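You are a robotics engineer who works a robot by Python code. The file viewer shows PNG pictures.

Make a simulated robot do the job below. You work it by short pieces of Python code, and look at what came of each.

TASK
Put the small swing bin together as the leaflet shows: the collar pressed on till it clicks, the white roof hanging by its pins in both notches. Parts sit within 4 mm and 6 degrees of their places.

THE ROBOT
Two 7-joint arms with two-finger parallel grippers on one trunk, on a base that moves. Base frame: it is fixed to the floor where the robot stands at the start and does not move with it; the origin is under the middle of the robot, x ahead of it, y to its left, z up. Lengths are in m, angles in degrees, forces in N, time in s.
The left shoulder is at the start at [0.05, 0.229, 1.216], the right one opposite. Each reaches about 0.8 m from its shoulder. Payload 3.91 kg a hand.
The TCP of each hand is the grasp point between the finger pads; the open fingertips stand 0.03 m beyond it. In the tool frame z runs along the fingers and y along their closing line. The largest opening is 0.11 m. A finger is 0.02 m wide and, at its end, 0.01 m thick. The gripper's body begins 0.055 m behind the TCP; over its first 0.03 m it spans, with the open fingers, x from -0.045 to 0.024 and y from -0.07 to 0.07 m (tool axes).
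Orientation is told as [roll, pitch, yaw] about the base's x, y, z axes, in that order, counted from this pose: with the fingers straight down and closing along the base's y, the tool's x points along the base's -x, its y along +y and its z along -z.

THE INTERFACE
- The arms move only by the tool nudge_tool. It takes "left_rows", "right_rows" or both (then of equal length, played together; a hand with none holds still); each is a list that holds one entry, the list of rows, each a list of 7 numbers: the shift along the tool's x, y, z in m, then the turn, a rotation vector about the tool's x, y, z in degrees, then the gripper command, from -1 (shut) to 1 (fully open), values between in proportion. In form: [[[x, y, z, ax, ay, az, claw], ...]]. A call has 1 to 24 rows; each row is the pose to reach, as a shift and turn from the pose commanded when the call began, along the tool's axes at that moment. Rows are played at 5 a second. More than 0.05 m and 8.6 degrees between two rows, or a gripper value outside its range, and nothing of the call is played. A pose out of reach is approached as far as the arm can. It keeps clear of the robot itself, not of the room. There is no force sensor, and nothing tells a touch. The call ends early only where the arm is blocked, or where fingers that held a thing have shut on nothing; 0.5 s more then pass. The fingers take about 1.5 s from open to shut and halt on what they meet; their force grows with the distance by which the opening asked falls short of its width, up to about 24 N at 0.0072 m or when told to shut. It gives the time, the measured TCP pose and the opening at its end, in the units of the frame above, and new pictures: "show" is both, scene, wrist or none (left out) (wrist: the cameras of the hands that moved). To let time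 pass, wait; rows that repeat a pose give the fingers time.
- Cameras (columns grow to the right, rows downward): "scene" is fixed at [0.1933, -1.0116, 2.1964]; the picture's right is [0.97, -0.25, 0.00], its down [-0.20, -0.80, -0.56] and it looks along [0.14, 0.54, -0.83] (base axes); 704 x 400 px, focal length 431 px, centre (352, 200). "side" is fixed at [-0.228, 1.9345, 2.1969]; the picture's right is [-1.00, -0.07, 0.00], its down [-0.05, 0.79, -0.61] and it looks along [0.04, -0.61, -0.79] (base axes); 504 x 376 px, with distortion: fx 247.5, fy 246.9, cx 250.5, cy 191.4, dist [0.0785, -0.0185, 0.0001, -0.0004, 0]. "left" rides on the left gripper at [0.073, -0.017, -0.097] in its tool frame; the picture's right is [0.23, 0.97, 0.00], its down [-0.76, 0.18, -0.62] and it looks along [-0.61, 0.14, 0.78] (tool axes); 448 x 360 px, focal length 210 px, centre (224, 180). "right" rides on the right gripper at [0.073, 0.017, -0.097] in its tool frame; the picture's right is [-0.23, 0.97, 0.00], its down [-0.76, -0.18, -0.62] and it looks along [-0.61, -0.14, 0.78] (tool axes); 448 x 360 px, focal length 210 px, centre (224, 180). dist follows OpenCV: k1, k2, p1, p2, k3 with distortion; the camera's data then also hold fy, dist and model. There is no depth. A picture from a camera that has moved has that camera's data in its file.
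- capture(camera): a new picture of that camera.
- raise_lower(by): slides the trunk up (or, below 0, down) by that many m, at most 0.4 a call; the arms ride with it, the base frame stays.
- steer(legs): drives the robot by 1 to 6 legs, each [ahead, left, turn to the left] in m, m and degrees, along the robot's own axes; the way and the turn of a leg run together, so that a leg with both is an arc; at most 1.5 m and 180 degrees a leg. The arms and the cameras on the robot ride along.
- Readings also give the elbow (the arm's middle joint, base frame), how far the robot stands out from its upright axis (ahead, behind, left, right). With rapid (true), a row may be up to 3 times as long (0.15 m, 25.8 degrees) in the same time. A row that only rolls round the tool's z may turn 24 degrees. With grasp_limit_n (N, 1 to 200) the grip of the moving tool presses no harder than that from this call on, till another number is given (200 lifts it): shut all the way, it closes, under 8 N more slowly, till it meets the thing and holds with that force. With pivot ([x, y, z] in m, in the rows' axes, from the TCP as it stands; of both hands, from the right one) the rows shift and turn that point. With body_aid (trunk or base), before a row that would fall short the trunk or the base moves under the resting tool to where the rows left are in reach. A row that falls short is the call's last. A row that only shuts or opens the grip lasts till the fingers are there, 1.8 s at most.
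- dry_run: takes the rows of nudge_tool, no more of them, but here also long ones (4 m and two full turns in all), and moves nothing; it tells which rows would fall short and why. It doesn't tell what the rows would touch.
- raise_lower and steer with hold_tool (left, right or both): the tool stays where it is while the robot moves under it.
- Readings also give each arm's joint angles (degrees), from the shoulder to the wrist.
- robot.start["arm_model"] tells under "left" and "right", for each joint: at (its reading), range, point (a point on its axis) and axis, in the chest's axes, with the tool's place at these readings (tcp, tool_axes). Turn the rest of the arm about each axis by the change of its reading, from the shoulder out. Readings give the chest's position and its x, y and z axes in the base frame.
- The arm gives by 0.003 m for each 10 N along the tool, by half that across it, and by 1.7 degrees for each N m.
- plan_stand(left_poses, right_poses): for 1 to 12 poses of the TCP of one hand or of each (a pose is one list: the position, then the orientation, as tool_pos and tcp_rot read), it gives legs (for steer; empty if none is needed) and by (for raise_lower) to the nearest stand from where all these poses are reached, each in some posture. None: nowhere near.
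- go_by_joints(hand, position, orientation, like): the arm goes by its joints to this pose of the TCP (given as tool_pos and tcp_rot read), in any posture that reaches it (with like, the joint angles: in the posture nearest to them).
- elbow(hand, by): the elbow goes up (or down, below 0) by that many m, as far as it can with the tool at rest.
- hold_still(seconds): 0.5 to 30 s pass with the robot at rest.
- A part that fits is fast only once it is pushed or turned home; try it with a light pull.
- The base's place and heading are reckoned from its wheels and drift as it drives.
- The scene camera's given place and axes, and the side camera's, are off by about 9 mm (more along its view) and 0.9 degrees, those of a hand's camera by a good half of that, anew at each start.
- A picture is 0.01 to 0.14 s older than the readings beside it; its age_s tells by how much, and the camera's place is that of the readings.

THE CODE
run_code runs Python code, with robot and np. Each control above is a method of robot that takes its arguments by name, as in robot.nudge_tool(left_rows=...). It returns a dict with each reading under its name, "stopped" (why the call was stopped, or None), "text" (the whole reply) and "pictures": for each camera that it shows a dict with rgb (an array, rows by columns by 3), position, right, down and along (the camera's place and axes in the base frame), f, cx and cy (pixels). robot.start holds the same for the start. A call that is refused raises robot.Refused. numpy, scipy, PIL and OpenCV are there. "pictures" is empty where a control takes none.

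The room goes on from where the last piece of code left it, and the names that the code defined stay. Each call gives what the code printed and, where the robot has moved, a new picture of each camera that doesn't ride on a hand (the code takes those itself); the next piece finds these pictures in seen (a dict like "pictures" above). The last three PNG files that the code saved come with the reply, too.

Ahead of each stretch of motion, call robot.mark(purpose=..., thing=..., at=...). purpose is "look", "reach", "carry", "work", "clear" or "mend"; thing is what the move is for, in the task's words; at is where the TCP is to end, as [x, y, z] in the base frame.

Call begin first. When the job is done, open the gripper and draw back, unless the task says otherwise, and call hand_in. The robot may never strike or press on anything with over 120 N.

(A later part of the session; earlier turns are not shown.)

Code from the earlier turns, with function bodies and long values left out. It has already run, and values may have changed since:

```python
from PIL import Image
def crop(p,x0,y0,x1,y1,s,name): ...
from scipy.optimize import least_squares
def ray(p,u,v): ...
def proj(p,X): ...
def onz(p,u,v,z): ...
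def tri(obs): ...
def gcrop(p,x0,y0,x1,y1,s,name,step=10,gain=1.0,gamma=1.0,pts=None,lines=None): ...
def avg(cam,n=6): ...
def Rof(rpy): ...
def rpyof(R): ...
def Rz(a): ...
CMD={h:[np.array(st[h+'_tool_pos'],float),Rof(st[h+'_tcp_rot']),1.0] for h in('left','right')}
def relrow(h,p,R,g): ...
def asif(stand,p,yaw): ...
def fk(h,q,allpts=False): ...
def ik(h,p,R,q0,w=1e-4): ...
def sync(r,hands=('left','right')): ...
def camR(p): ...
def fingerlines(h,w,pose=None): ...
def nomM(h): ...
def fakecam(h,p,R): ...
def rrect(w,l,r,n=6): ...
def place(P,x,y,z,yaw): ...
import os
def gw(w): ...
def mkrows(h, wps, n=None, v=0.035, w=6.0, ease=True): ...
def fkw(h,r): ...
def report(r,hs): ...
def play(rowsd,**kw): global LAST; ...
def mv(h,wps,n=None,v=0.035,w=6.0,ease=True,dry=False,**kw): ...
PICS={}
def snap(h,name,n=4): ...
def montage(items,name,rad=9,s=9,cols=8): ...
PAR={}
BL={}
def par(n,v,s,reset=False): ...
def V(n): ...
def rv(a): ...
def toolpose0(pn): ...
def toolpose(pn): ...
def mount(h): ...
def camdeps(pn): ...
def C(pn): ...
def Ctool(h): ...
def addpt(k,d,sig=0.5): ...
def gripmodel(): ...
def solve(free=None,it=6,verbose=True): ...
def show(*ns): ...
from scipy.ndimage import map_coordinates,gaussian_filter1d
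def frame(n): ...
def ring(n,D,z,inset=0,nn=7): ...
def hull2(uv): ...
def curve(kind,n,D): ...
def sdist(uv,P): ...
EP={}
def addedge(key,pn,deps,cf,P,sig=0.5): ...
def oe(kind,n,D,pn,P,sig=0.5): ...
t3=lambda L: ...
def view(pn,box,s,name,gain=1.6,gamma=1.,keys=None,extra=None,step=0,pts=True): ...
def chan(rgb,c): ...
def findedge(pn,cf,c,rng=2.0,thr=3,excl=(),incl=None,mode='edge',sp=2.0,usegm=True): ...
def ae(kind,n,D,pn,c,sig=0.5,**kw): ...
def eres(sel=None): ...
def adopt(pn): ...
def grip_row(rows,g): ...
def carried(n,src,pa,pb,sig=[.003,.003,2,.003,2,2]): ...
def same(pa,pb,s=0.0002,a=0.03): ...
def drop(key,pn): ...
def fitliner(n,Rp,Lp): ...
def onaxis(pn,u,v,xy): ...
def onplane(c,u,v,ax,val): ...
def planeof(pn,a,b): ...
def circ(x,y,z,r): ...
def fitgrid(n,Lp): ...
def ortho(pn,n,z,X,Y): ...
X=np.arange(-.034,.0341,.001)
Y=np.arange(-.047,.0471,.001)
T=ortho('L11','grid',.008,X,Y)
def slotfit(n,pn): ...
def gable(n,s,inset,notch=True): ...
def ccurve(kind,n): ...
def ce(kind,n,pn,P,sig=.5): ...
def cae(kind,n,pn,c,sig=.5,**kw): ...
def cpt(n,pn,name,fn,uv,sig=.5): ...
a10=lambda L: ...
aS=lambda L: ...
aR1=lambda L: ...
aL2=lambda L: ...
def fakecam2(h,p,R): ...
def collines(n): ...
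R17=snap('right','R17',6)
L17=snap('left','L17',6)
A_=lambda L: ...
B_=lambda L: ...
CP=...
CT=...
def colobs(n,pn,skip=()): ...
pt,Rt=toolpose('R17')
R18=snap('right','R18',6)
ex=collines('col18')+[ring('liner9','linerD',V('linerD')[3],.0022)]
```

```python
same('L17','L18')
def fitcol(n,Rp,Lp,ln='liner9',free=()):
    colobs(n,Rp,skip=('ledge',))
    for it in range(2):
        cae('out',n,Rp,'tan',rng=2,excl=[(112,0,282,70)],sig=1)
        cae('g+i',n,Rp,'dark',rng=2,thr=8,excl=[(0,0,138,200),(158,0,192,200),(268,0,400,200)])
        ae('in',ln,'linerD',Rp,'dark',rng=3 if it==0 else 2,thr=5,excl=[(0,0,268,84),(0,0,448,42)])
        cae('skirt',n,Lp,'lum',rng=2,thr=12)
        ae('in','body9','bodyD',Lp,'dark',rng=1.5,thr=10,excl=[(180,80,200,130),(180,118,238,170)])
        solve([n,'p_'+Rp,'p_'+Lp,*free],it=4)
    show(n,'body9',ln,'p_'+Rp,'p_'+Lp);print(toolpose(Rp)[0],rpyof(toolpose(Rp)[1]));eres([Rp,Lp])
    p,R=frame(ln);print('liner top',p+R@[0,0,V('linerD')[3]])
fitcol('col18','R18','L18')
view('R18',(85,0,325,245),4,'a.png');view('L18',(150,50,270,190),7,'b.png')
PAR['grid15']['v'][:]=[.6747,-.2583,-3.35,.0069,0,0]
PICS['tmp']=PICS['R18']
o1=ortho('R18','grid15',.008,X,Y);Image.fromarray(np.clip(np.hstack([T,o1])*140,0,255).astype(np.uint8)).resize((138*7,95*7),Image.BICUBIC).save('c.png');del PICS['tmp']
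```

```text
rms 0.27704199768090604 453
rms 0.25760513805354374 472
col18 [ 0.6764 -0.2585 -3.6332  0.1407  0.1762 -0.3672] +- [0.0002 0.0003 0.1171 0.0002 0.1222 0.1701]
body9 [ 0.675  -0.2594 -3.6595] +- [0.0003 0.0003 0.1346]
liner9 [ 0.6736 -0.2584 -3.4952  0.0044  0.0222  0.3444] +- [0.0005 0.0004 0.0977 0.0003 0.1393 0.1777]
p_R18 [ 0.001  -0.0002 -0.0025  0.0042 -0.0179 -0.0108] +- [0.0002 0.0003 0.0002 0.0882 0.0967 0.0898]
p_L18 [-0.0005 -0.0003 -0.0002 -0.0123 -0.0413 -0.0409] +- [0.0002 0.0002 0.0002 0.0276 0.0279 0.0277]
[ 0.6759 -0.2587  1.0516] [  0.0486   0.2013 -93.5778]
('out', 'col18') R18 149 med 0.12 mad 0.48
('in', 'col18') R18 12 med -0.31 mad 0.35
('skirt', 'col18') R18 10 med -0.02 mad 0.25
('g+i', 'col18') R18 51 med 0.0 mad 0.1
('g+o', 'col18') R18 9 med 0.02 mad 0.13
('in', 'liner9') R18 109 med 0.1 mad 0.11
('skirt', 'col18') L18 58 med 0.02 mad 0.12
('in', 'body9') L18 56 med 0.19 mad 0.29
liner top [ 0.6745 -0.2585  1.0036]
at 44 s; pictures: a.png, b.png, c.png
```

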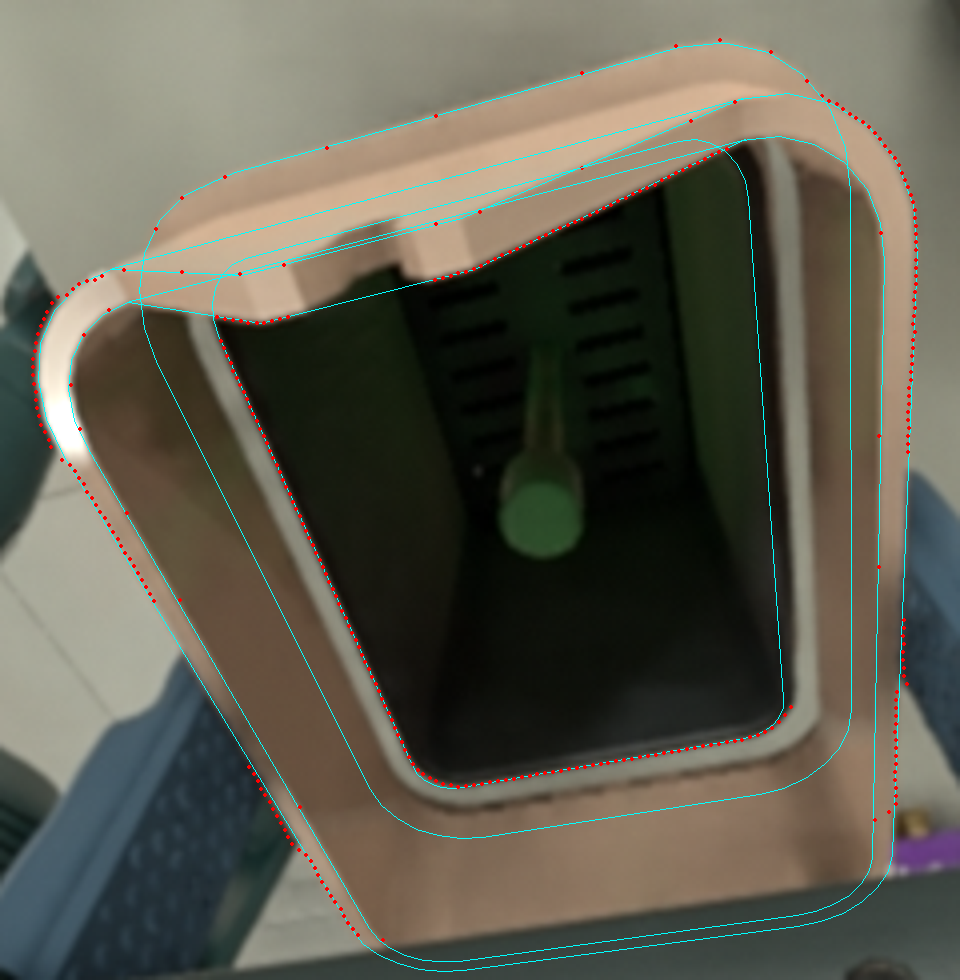

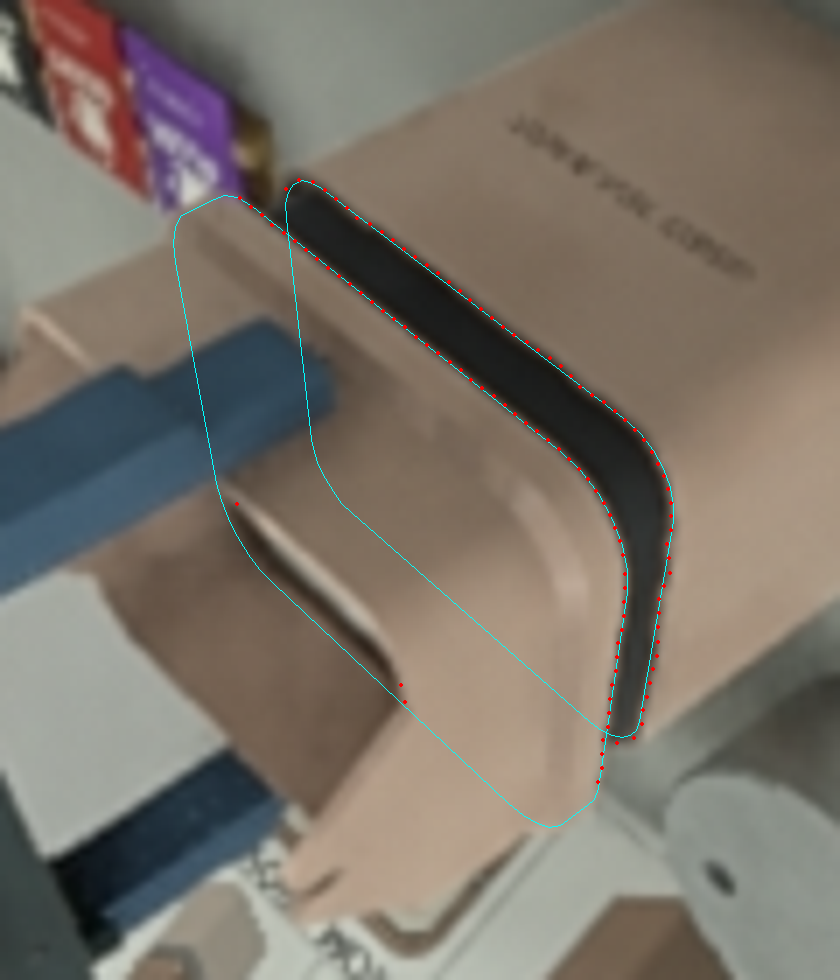

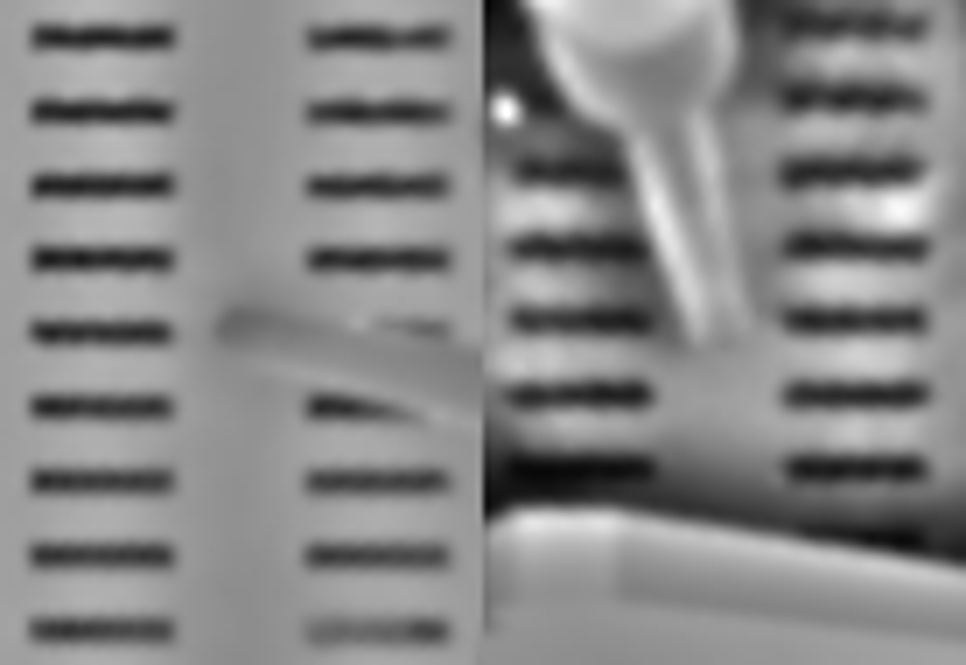

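```python
PAR['p_R18']['v'][:]=0
ae('in','liner9','linerD','R18','dark',rng=5,thr=8,excl=[(0,0,268,84),(0,0,448,42)])
P=EP[(('in','liner9'),'R18')][0]
p,R=frame('liner9');top=p+R@[0,0,V('linerD')[3]]
Q=(np.array([onz(C('R18'),u,v,top[2]) for u,v in P])-top)@R
print('left',np.median(Q[(Q[:,0]<-.035)&(abs(Q[:,1])<.04),0]),'right',np.median(Q[(Q[:,0]>.035)&(abs(Q[:,1])<.04),0]),'far',np.median(Q[(abs(Q[:,0])<.028)&(Q[:,1]<-.04),1]))
for v in (60,110,160):
    print(v,np.round(chan(R18['rgb'],'lum')[v,268:295]).astype(int))
for v,a in ((100,135),(150,158)):
    print(v,a,np.round(chan(R18['rgb'],'lum')[v,a:a+22]).astype(int))
gcrop(R18,85,0,325,130,5.5,'a.png',gain=1.3);gcrop(R18,110,125,330,245,6,'b.png',gain=1.3)
view('R9',(110,0,310,235),4,'c.png',gamma=.7,pts=False)
```

```text
left -0.04316084888669572 right 0.043507647492064094 far -0.05696834889134898
60 [21 22 22 21 17 14 14 14 17 30 48 63 70 72 72 72 66 51 43 43 44 44 45 45
 47 47 48]
110 [18 18 18 18 19 20 20 19 15 14 14 14 26 52 75 84 84 84 74 53 38 38 41 43
 46 49 51]
160 [10 10 10 10 10 10 11 13 16 18 17 16 19 25 29 46 71 86 89 88 81 67 61 61
 60 60 60]
100 135 [30 30 30 30 43 65 80 81 79 79 74 55 28 10  9  9  9 11 11 11 11 11]
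150 158 [48 46 45 43 44 60 78 85 86 86 78 51 21 10 11 13 14 14 14 14 13 14]
at 44 s; pictures: a.png, b.png, c.png
```

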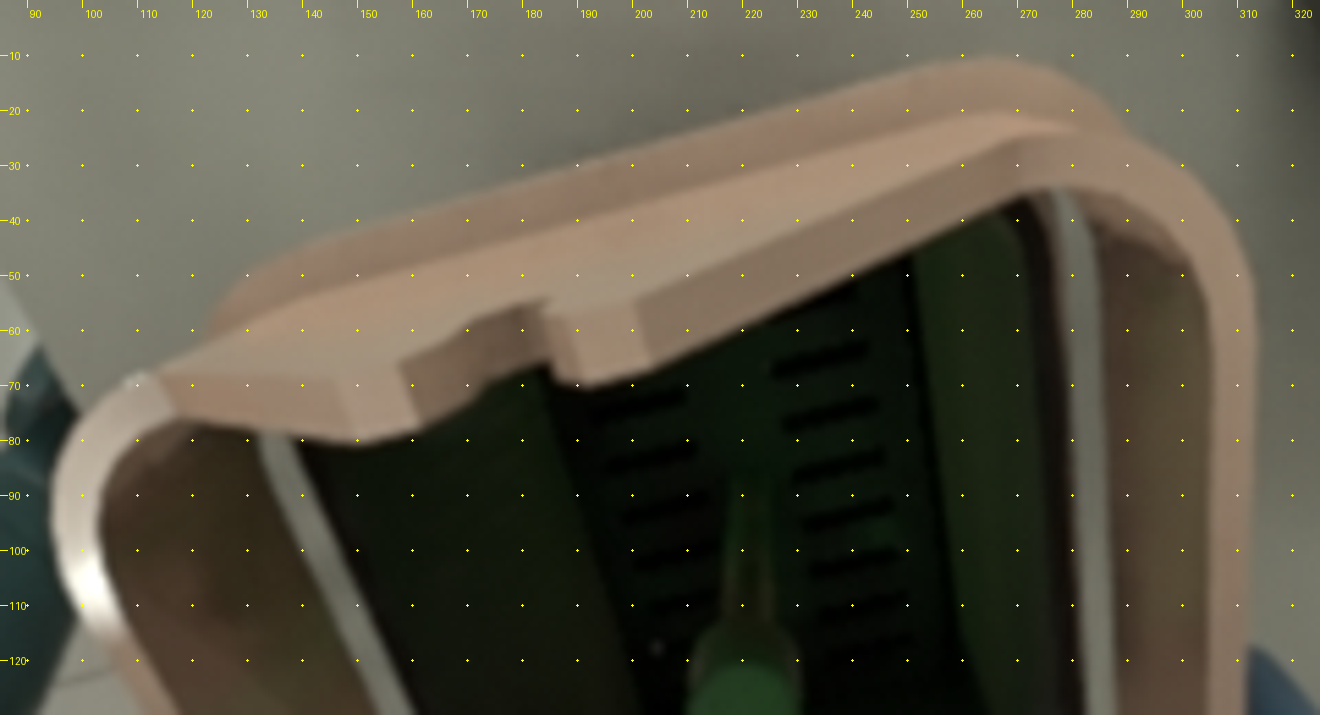

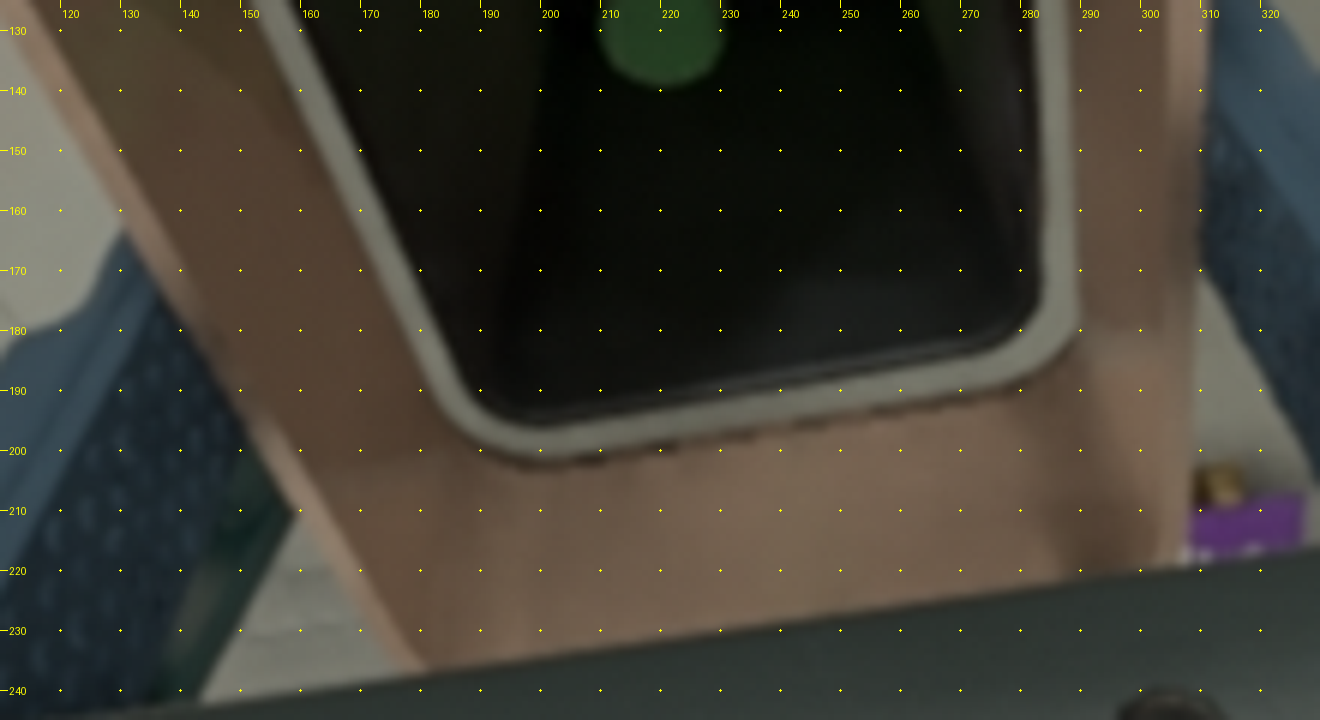

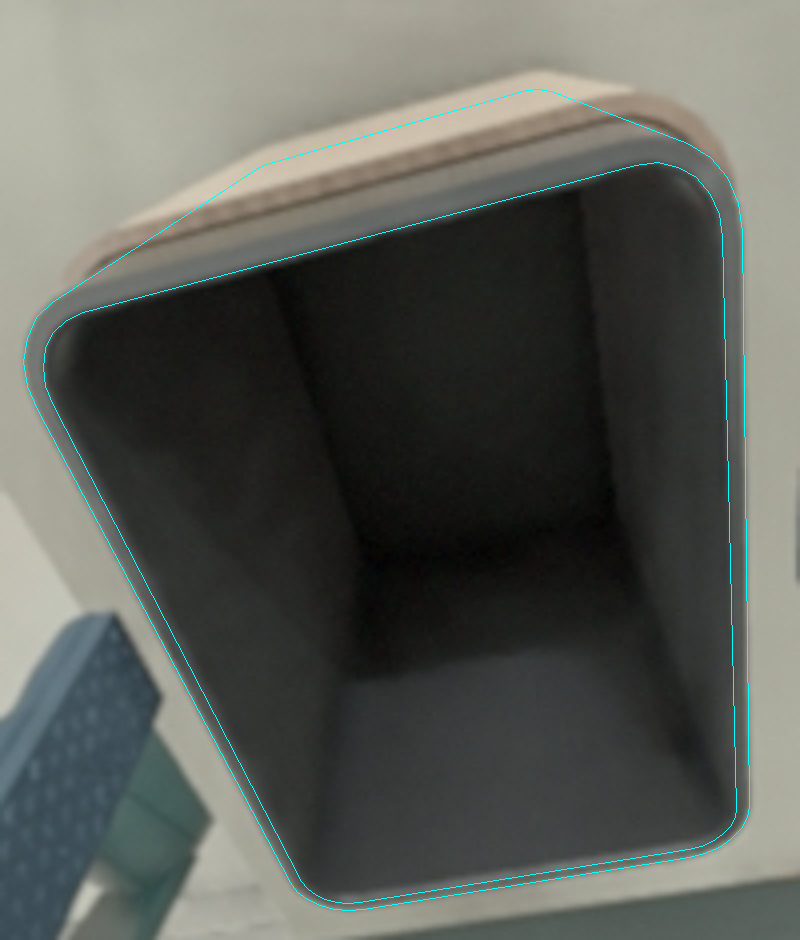

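```python
drop(('in','liner9'),'R18')
def fitcol(n,Rp,Lp,ln='liner9',free=()):
    colobs(n,Rp)
    for it in range(2):
        cae('g+i',n,Rp,'dark',rng=2,thr=8,excl=[(0,0,138,200),(158,0,192,200),(268,0,400,200)])
        ae('out',ln,'linerD',Rp,'dark',rng=2,thr=5,excl=[(0,0,272,84),(0,0,448,42)])
        cae('skirt',n,Lp,'lum',rng=2,thr=12,excl=[(100,118,225,200)])
        ae('in','body9','bodyD',Lp,'dark',rng=1.5,thr=10,excl=[(180,80,200,130),(180,118,238,170)])
        solve([n,'p_'+Rp,'p_'+Lp,*free],it=4)
    show(n,'body9',ln,'p_'+Rp,'p_'+Lp);print(toolpose(Rp)[0],rpyof(toolpose(Rp)[1]));eres([Rp,Lp])
    p,R=frame(ln);print('liner top',p+R@[0,0,V('linerD')[3]])
carried('col18','col17','R17','R18',sig=[.002,.002,.5,.002,.3,.3])
fitcol('col18','R18','L18')
ae('out','body9','bodyD','R9','dark',rng=2,thr=3,incl=[(120,15,298,75)]);ae('in','body9','bodyD','R9','dark',rng=2,thr=3,incl=[(130,15,285,70)],sig=1)
solve(it=3);show('col18','body9','liner9','bodyD','linerD','colD','colE','zt');p,R=frame('liner9');print('liner top',p+R@[0,0,V('linerD')[3]],toolpose('R18')[0]);eres(['R9'])
```

```text
predicted col18 [ 0.6754 -0.2583 -3.5372  0.1432  0.1514 -0.2965]
rms 0.27788863594602636 417
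rms 0.27604435255338694 419
col18 [ 0.675  -0.2587 -3.6134  0.142   0.1179 -0.4234] +- [0.0001 0.0003 0.1112 0.0002 0.1076 0.1363]
body9 [ 0.675  -0.2594 -3.6595] +- [0.0003 0.0003 0.1346]
liner9 [ 0.6736 -0.2584 -3.4952  0.0044  0.0222  0.3444] +- [0.0005 0.0004 0.0977 0.0003 0.1393 0.1777]
p_R18 [-0.0003 -0.0003 -0.0008 -0.111  -0.0183 -0.0024] +- [0.0001 0.0003 0.0002 0.0854 0.0927 0.0869]
p_L18 [-0.0005 -0.0005  0.     -0.0234 -0.0468 -0.0499] +- [0.0002 0.0002 0.0002 0.0276 0.0279 0.0276]
[ 0.6745 -0.2588  1.0533] [  0.0561   0.0864 -93.5694]
('out', 'col18') R18 17 med 0.39 mad 0.44
('in', 'col18') R18 12 med -0.06 mad 0.24
('skirt', 'col18') R18 10 med 0.01 mad 0.21
('g+i', 'col18') R18 51 med 0.1 mad 0.11
('g+o', 'col18') R18 9 med 0.08 mad 0.14
('skirt', 'col18') L18 55 med -0.18 mad 0.18
('in', 'body9') L18 56 med 0.09 mad 0.21
('ledge', 'col18') R18 14 med 0.23 mad 0.29
('out', 'liner9') R18 177 med -0.1 mad 0.12
liner top [ 0.6745 -0.2585  1.0036]
rms 0.2590386998147012 7117
col18 [ 0.6752 -0.2585 -3.5624  0.1421  0.1035 -0.3576] +- [0.0003 0.0004 0.1234 0.0004 0.1235 0.1464]
body9 [ 0.6749 -0.2594 -3.5991] +- [0.0003 0.0003 0.107 ]
liner9 [ 0.6737 -0.2581 -3.4716  0.0045  0.0771  0.3681] +- [0.0005 0.0004 0.0913 0.0002 0.1308 0.1683]
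bodyD [0.0953 0.1231 0.0162 0.1228 0.0022] +- [0.0002 0.0002 0.0002 0.0003 0.0001]
linerD [0.0863 0.1143 0.0111 0.1375 0.0022] +- [0.0001 0.0002 0.0001 0.0003 0.    ]
colD [0.0949 0.1226 0.0161 0.0467 0.0032] +- [0.0004 0.0005 0.0002 0.0007 0.    ]
colE [0.0036 0.0075 0.0084 0.0763 0.0079 0.0316 0.0648] +- [0.0001 0.0008 0.0014 0.0006 0.0001 0.0002 0.001 ]
zt [0.8616] +- [0.0006]
liner top [ 0.6745 -0.2584  1.0035] [ 0.6747 -0.2586  1.0536]
('hull', 'liner9') R9 216 med -0.02 mad 0.09
('in', 'liner9') R9 93 med 0.09 mad 0.28
('out', 'body9') R9 111 med -0.16 mad 0.26
('in', 'body9') R9 82 med 0.21 mad 0.21
at 44 s; pictures: none, as the robot has not moved
```

```python
p,R,g=CMD['right'];Rn=rv([0,0.2,0])@R
robot.mark(purpose='carry',thing='collar',at=[0.6745,-0.2595,1.027])
r=mv('right',[(p+[-0.0002,-0.0006,-0.005],Rn,None),(p+[-0.0002,-0.0009,-0.016],Rn,None),(p+[-0.0002,-0.0009,-0.027],Rn,None)],n=6)
R19=snap('right','R19',4);L19=snap('left','L19',4);same('L18','L19')
carried('col19','col18','R18','R19',sig=[.002,.002,.5,.003,1,1])
ex=collines('col19')+[ring('liner9','linerD',V('linerD')[3])]
view('R19',(60,0,360,250),3.5,'a.png',extra=ex)
view('L19',(130,30,320,200),6,'b.png',gain=1.3,extra=ex[-2:-1]+[ring('body9','bodyD',0)])
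view('L19',(150,50,270,190),7,'c.png',gain=1.6)
```

```text
t 45.6 stopped None trunk [-0.436, 0.067] base [0.2854, -0.4143, 25.1]
right cmd [ 0.6744 -0.2601  1.03  ] [ -0.47   0.03 -93.63] read [0.6749, -0.2585, 1.0289] [0.0, 0.2, -93.5] fk [ 0.6752 -0.2582  1.0282] [ -0.12   0.13 -93.62] w 0.0953 q [98.3, 19.4, -99.3, 100.1, -83.3, 82.1, 18.4] elbow [0.7295, -0.5511, 1.2585]
R19 cam-derived minus reading [-0.0001 -0.0006  0.0003]
predicted col19 [ 0.6752 -0.2587 -3.5596  0.1176  0.0943 -0.2684]
L19 cam-derived minus reading [-0.0002  0.0016 -0.001 ]
at 46 s; pictures: scene, side, a.png, b.png, c.png
```

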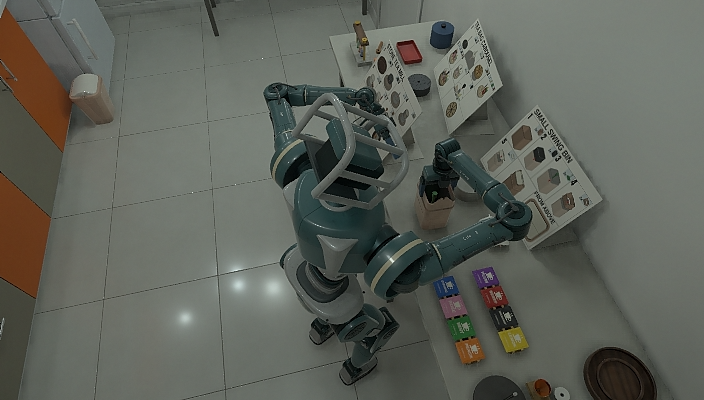

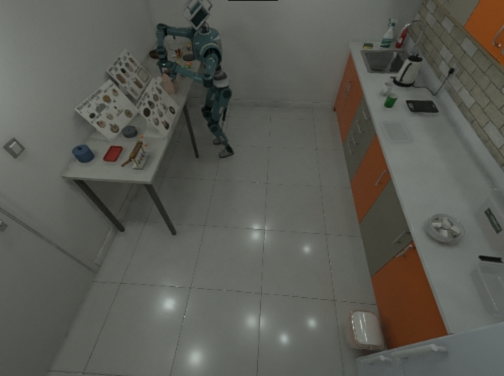

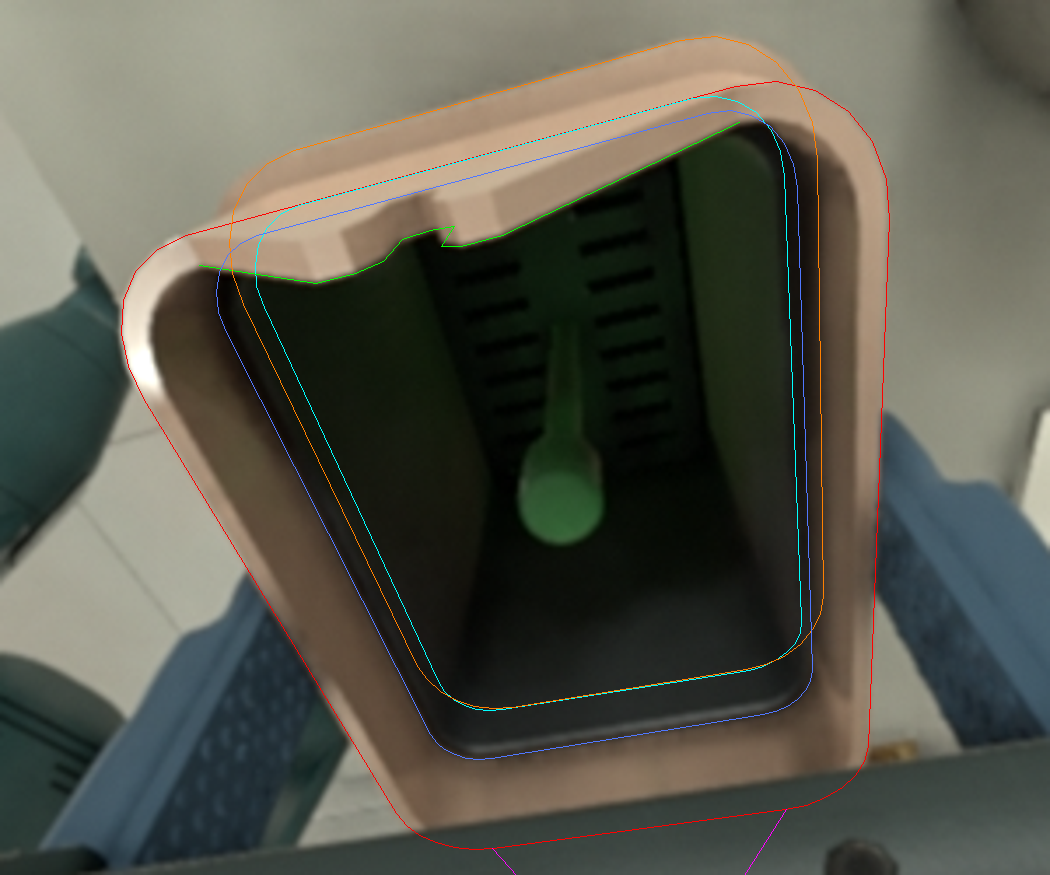

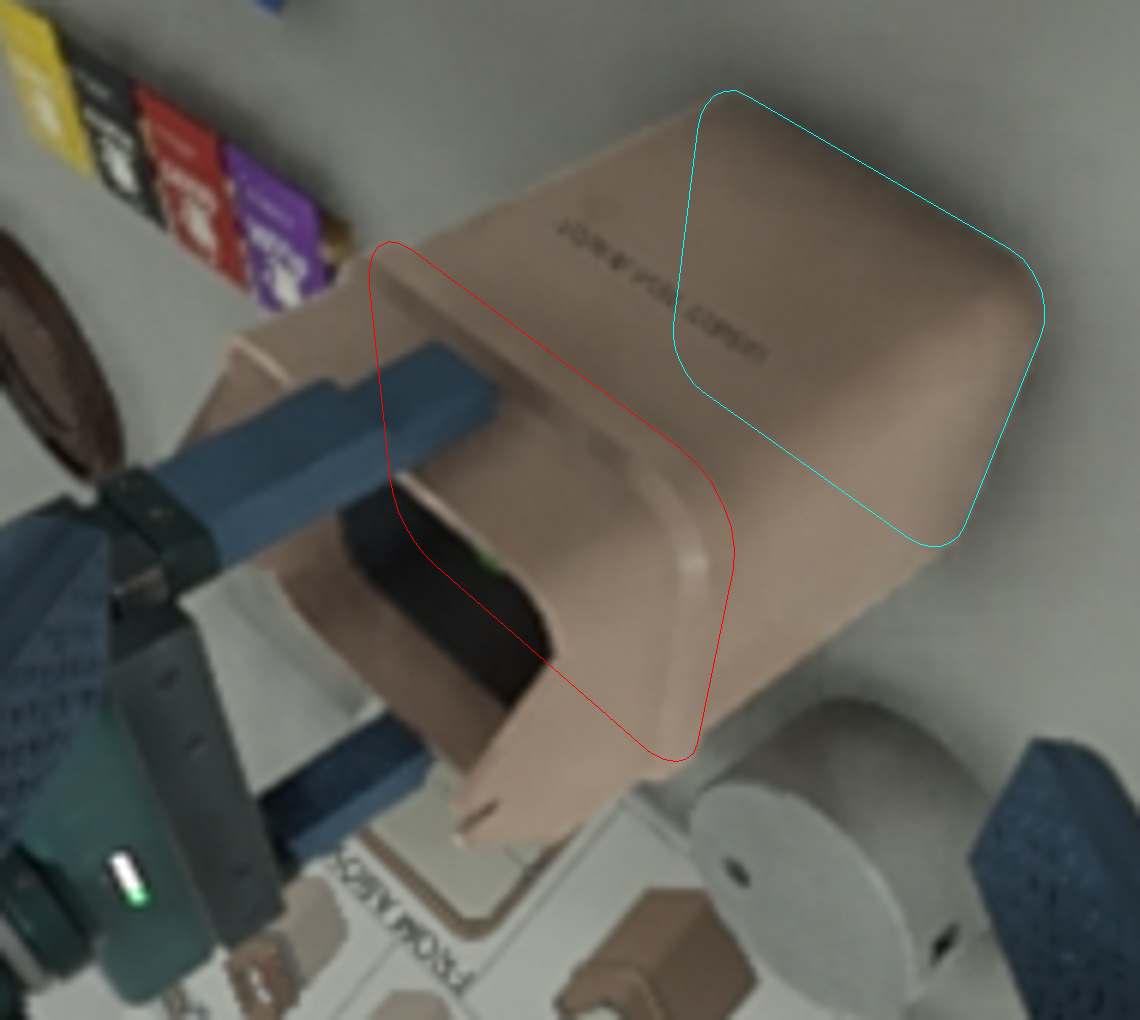

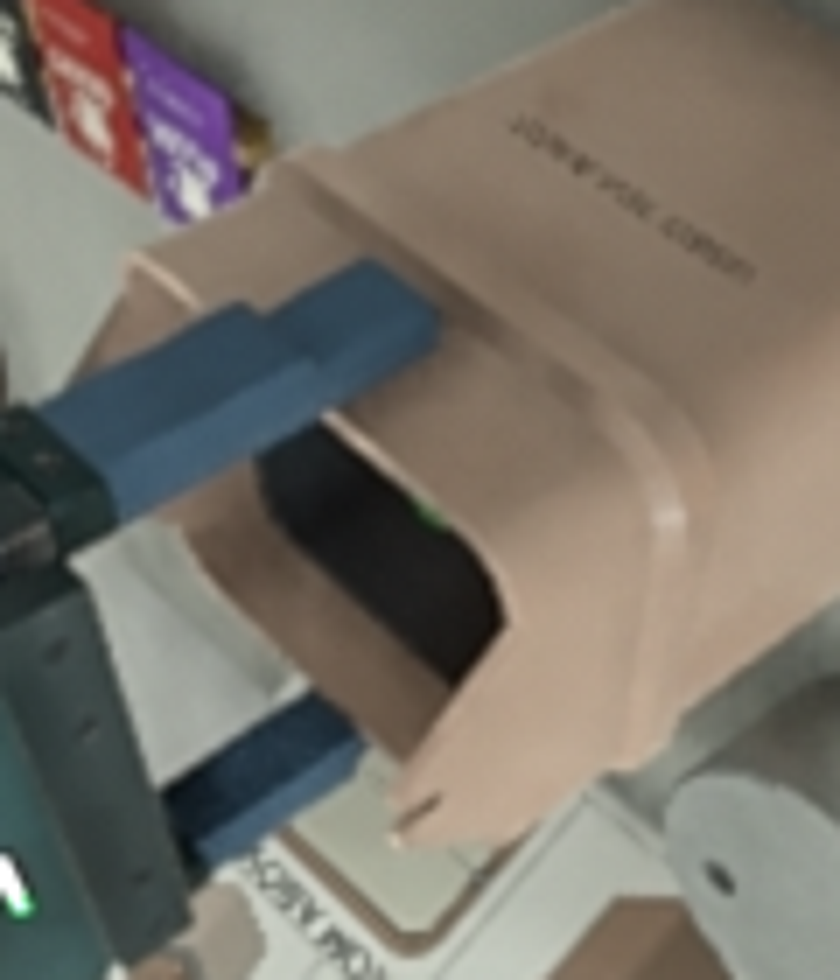

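```python
p,R,g=CMD['right']
robot.mark(purpose='work',thing='collar',at=[0.6745,-0.2595,1.025])
r=mv('right',[(p+[0,0,-0.008],None,None)],n=4)
R20=snap('right','R20',4);L20=snap('left','L20',4);same('L19','L20')
carried('col20','col19','R19','R20',sig=[.002,.002,.5,.003,1,1])
ex=collines('col20')+[ring('liner9','linerD',V('linerD')[3])]
view('R20',(60,0,360,250),3.5,'a.png',extra=ex)
view('L20',(150,50,270,190),7,'c.png',gain=1.6)
def shift(pa,pb,u,v,rad=7):
    a=chan(PICS[pa]['rgb'],'lum');b=chan(PICS[pb]['rgb'],'lum');g=np.arange(-rad,rad+1.);xx,yy=np.meshgrid(g+u-.5,g+v-.5)
    def nz(I,d): t=map_coordinates(I,[yy+d[1],xx+d[0]],order=3);t=t-t.mean();return (t/np.linalg.norm(t)).ravel()
    t0=nz(a,(0,0));best=min(((np.linalg.norm(nz(b,(i,j))-t0),i,j) for i in range(-6,7,2) for j in range(-6,7,2)))
    return least_squares(lambda d:nz(b,d)-t0,np.array(best[1:],float)+.01,diff_step=None).x.round(2)
print('left view shifts: notch',shift('L19','L20',210,166),'corner',shift('L19','L20',170,88,5),'text',shift('L19','L20',240,78))
print('px per mm z',proj(C('L20'),[.678,-.198,1.054])-proj(C('L20'),[.678,-.198,1.055]))
print('in hand',shift('R19','R20',155,75),shift('R19','R20',195,65))
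```

```text
t 46.6 stopped None trunk [-0.436, 0.067] base [0.2854, -0.4143, 25.1]
right cmd [ 0.6744 -0.2601  1.022 ] [ -0.47   0.03 -93.63] read [0.6729, -0.2604, 1.0279] [-0.4, 0.2, -93.6] fk [ 0.6753 -0.258   1.0264] [ -0.4    0.11 -93.62] w 0.0953 q [98.0, 19.4, -99.3, 99.9, -83.3, 82.0, 18.2] elbow [0.7322, -0.5546, 1.2596]
R20 cam-derived minus reading [ 0.0025  0.0003 -0.0007]
predicted col20 [ 0.6743 -0.2601 -3.6589  0.1161  0.0933  0.0339]
L20 cam-derived minus reading [-0.0021 -0.0002  0.0013]
left view shifts: notch [0.71 0.06] corner [ 0.65 -0.  ] text [0.4  0.59]
px per mm z [[ 0.5754 -0.4117]]
in hand [ 0.   -0.01] [-0.05  0.02]
at 47 s; pictures: scene, side, a.png, c.png
```

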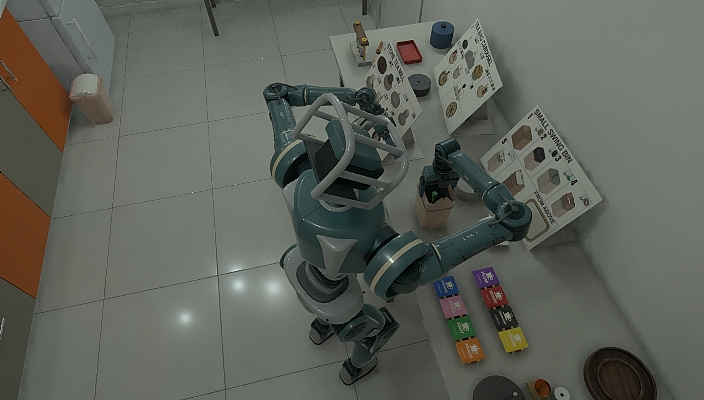

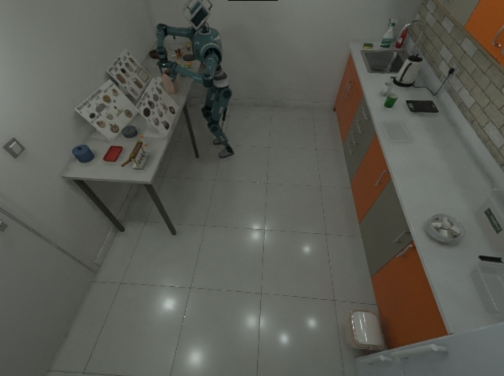

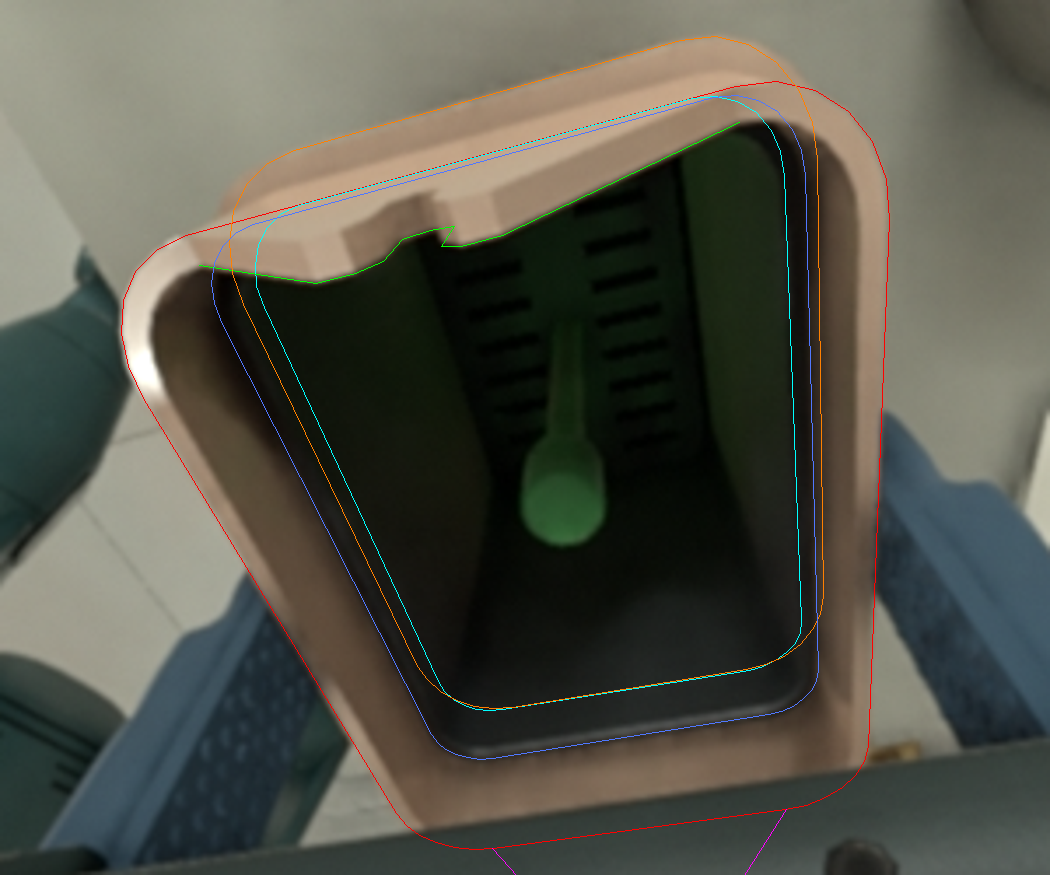

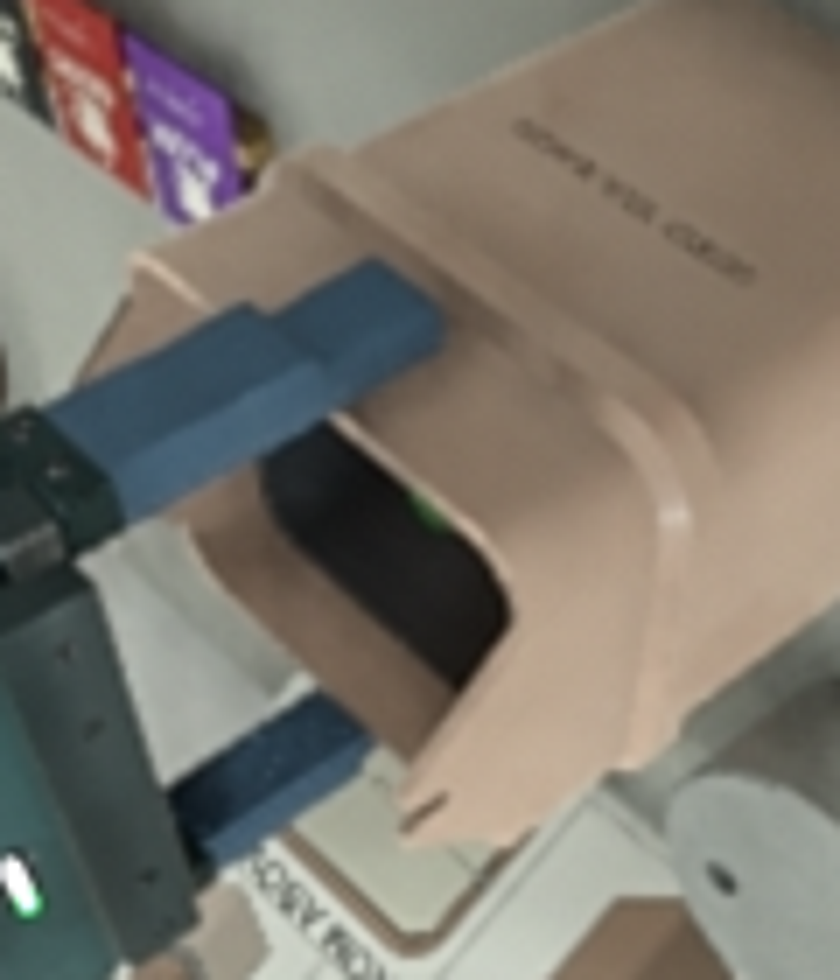

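```python
print('background shifts',shift('L19','L20',165,62),shift('L19','L20',253,175),shift('L19','L20',240,195))
p,R,g=CMD['right']
r=mv('right',[(p+[0,0,-0.004],None,None)],n=2)
R21=snap('right','R21',4);L21=snap('left','L21',4);same('L20','L21',.0005,.1);same('L19','L20',.0005,.1)
print('left view shifts: notch',shift('L20','L21',210,166),'corner',shift('L20','L21',170,88,5),'text',shift('L20','L21',240,78,12),'bg',shift('L20','L21',165,62),shift('L20','L21',253,175))
print('in hand',shift('R20','R21',155,75),shift('R20','R21',195,65))
print('knob in right view',shift('R19','R20',220,142,16),shift('R20','R21',220,142,16),'slots',shift('R19','R20',238,90,12),shift('R20','R21',238,90,12))
view('L21',(150,50,270,190),7,'c.png',gain=1.6)
```

```text
background shifts [0.11 0.19] [0.24 0.09] [ 0.11 -0.06]
t 47.3 stopped None trunk [-0.436, 0.067] base [0.2855, -0.4143, 25.1]
right cmd [ 0.6744 -0.2601  1.018 ] [ -0.47   0.03 -93.63] read [0.6729, -0.2604, 1.0276] [0.0, 0.4, -93.7] fk [ 0.6757 -0.2575  1.0263] [ -0.16   0.28 -93.58] w 0.0954 q [98.0, 19.4, -99.3, 100.0, -83.6, 81.9, 18.3] elbow [0.7322, -0.5546, 1.2596]
left view shifts: notch [0.17 0.3 ] corner [0.15 0.29] text [0.04 0.11] bg [0.08 0.08] [ 0.01 -0.03]
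in hand [ 0.12 -0.51] [ 0.31 -0.59]
knob in right view [0.79 0.52] [0.01 0.41] slots [ 0.8  -0.03] [-0.27  0.67]
L21 cam-derived minus reading [-0.0021 -0.0002  0.0013]
at 47 s; pictures: scene, side, c.png
```

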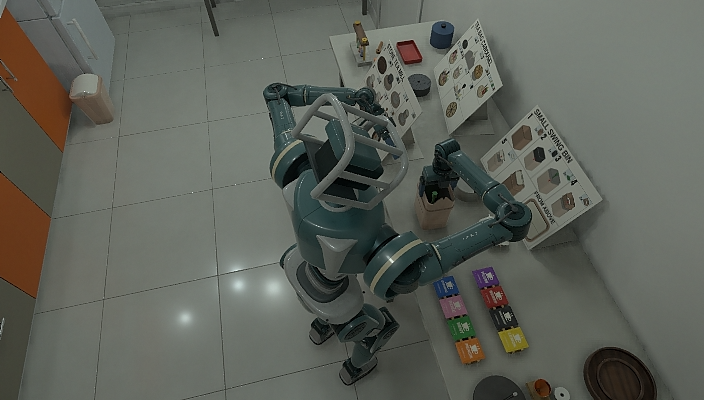

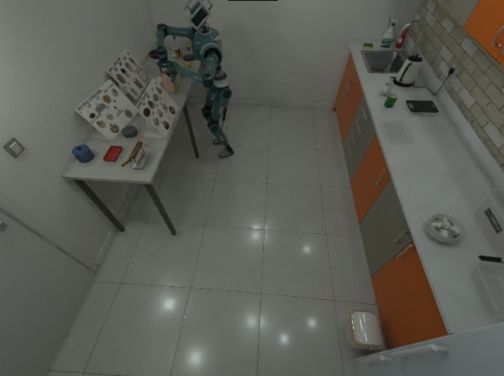

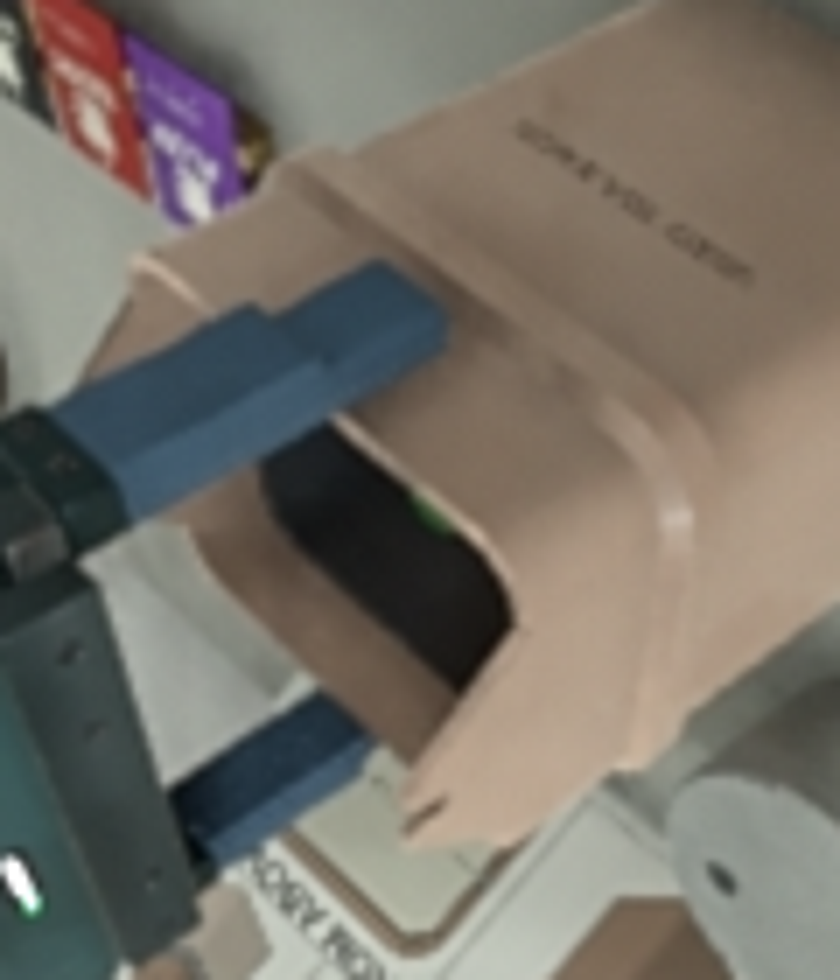

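```python
p,R,g=CMD['right']
robot.mark(purpose='work',thing='collar',at=[0.6745,-0.2595,1.034])
r=mv('right',[([p[0],p[1],1.0375],None,None)],n=4)
R22=snap('right','R22',4);L22=snap('left','L22',4)
print('left view shifts: notch',shift('L21','L22',210,166,5),'corner',shift('L21','L22',170,88,5),'text',shift('L21','L22',240,78,12),'foot',shift('L21','L22',300,76,10),'bg',shift('L21','L22',160,58),shift('L21','L22',253,175))
print('px per mm z at text',proj(C('L20'),[.627,-.256,.941])-proj(C('L20'),[.627,-.256,.94]))
print('in hand',shift('R21','R22',155,75),shift('R21','R22',195,65))
print('knob in right view',shift('R21','R22',220,142,16),'slots',shift('R21','R22',238,90,12))
gcrop(L21,130,30,320,200,3.5,'t.png',gain=1.5,step=0);a=np.array(Image.open('t.png'));gcrop(L22,130,30,320,200,3.5,'t.png',gain=1.5,step=0);b=np.array(Image.open('t.png'));os.remove('t.png')
Image.fromarray(np.hstack([a,b])).save('a.png')
```

```text
t 48.5 stopped None trunk [-0.436, 0.067] base [0.2854, -0.4142, 25.1]
right cmd [ 0.6744 -0.2601  1.0375] [ -0.47   0.03 -93.63] read [0.6762, -0.2601, 1.0342] [-0.3, 0.2, -93.7] fk [ 0.6751 -0.2591  1.0329] [ -0.24   0.05 -93.61] w 0.0953 q [98.6, 19.6, -98.8, 100.2, -82.8, 82.7, 18.3] elbow [0.7309, -0.5545, 1.2622]
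left view shifts: notch [-3.83  1.17] corner [-4.09  0.98] text [-4.09  0.35] foot [-1.03 -2.04] bg [-0.16 -0.45] [-0.13 -0.28]
px per mm z at text [[-0.4955  0.2763]]
in hand [-0.09  0.01] [-0.04  0.01]
knob in right view [-0.05  0.09] slots [0.09 0.2 ]
at 48 s; pictures: scene, side, a.png
```

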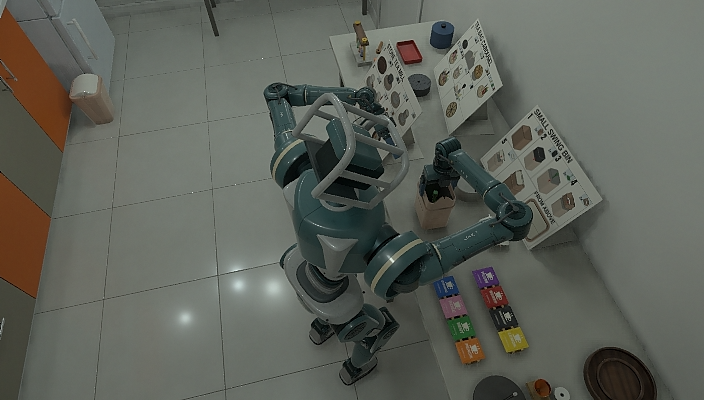

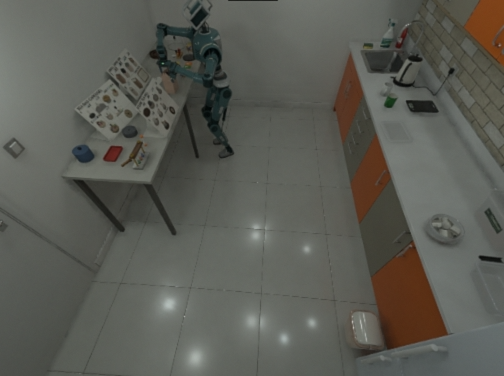

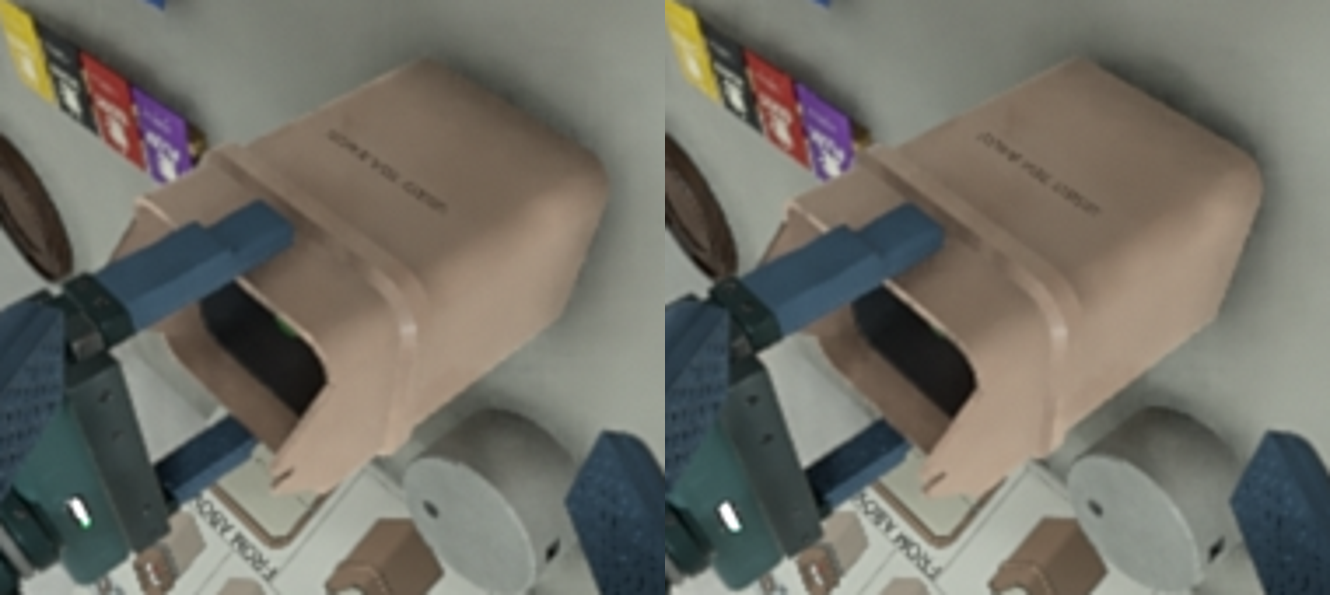

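```python
p,R,g=CMD['right']
robot.mark(purpose='clear',thing='collar',at=[0.6745,-0.2595,1.10])
rows=np.array([relrow('right',[p[0],p[1],z],R,gg) for z,gg in[(1.0325,-1),(1.029,-1),(1.029,1),(1.038,1),(1.06,1),(1.088,1),(1.105,1)]])
r=play({'right':rows})
R23=snap('right','R23',5);L23=snap('left','L23',5)
par('col23',[.675,-.26,-3.6,.1162,0,0],[.004,.004,2,.003,1,1],reset=True)
view('R23',(0,0,448,260),3,'a.png',gain=1.3,extra=collines('col23'))
view('L23',(130,30,320,200),6,'b.png',gain=1.3,extra=collines('col23'))
gcrop(R23,305,60,405,170,9,'c.png',gain=1.1)
```

```text
t 50.4 stopped None trunk [-0.436, 0.067] base [0.2854, -0.4142, 25.1]
right cmd [ 0.6744 -0.2601  1.105 ] [ -0.47   0.03 -93.63] read [0.6754, -0.2592, 1.104] [-0.2, 0.1, -93.6] fk [ 0.6744 -0.2582  1.104 ] [ -0.28   0.11 -93.55] w 0.1101 q [105.6, 19.5, -94.4, 98.3, -75.1, 88.6, 16.8] elbow [0.7263, -0.5576, 1.2945]
R23 cam-derived minus reading [-0.0003 -0.0012 -0.001 ]
L23 cam-derived minus reading [-0.0009  0.0004  0.0015]
at 50 s; pictures: scene, side, a.png, b.png, c.png
```

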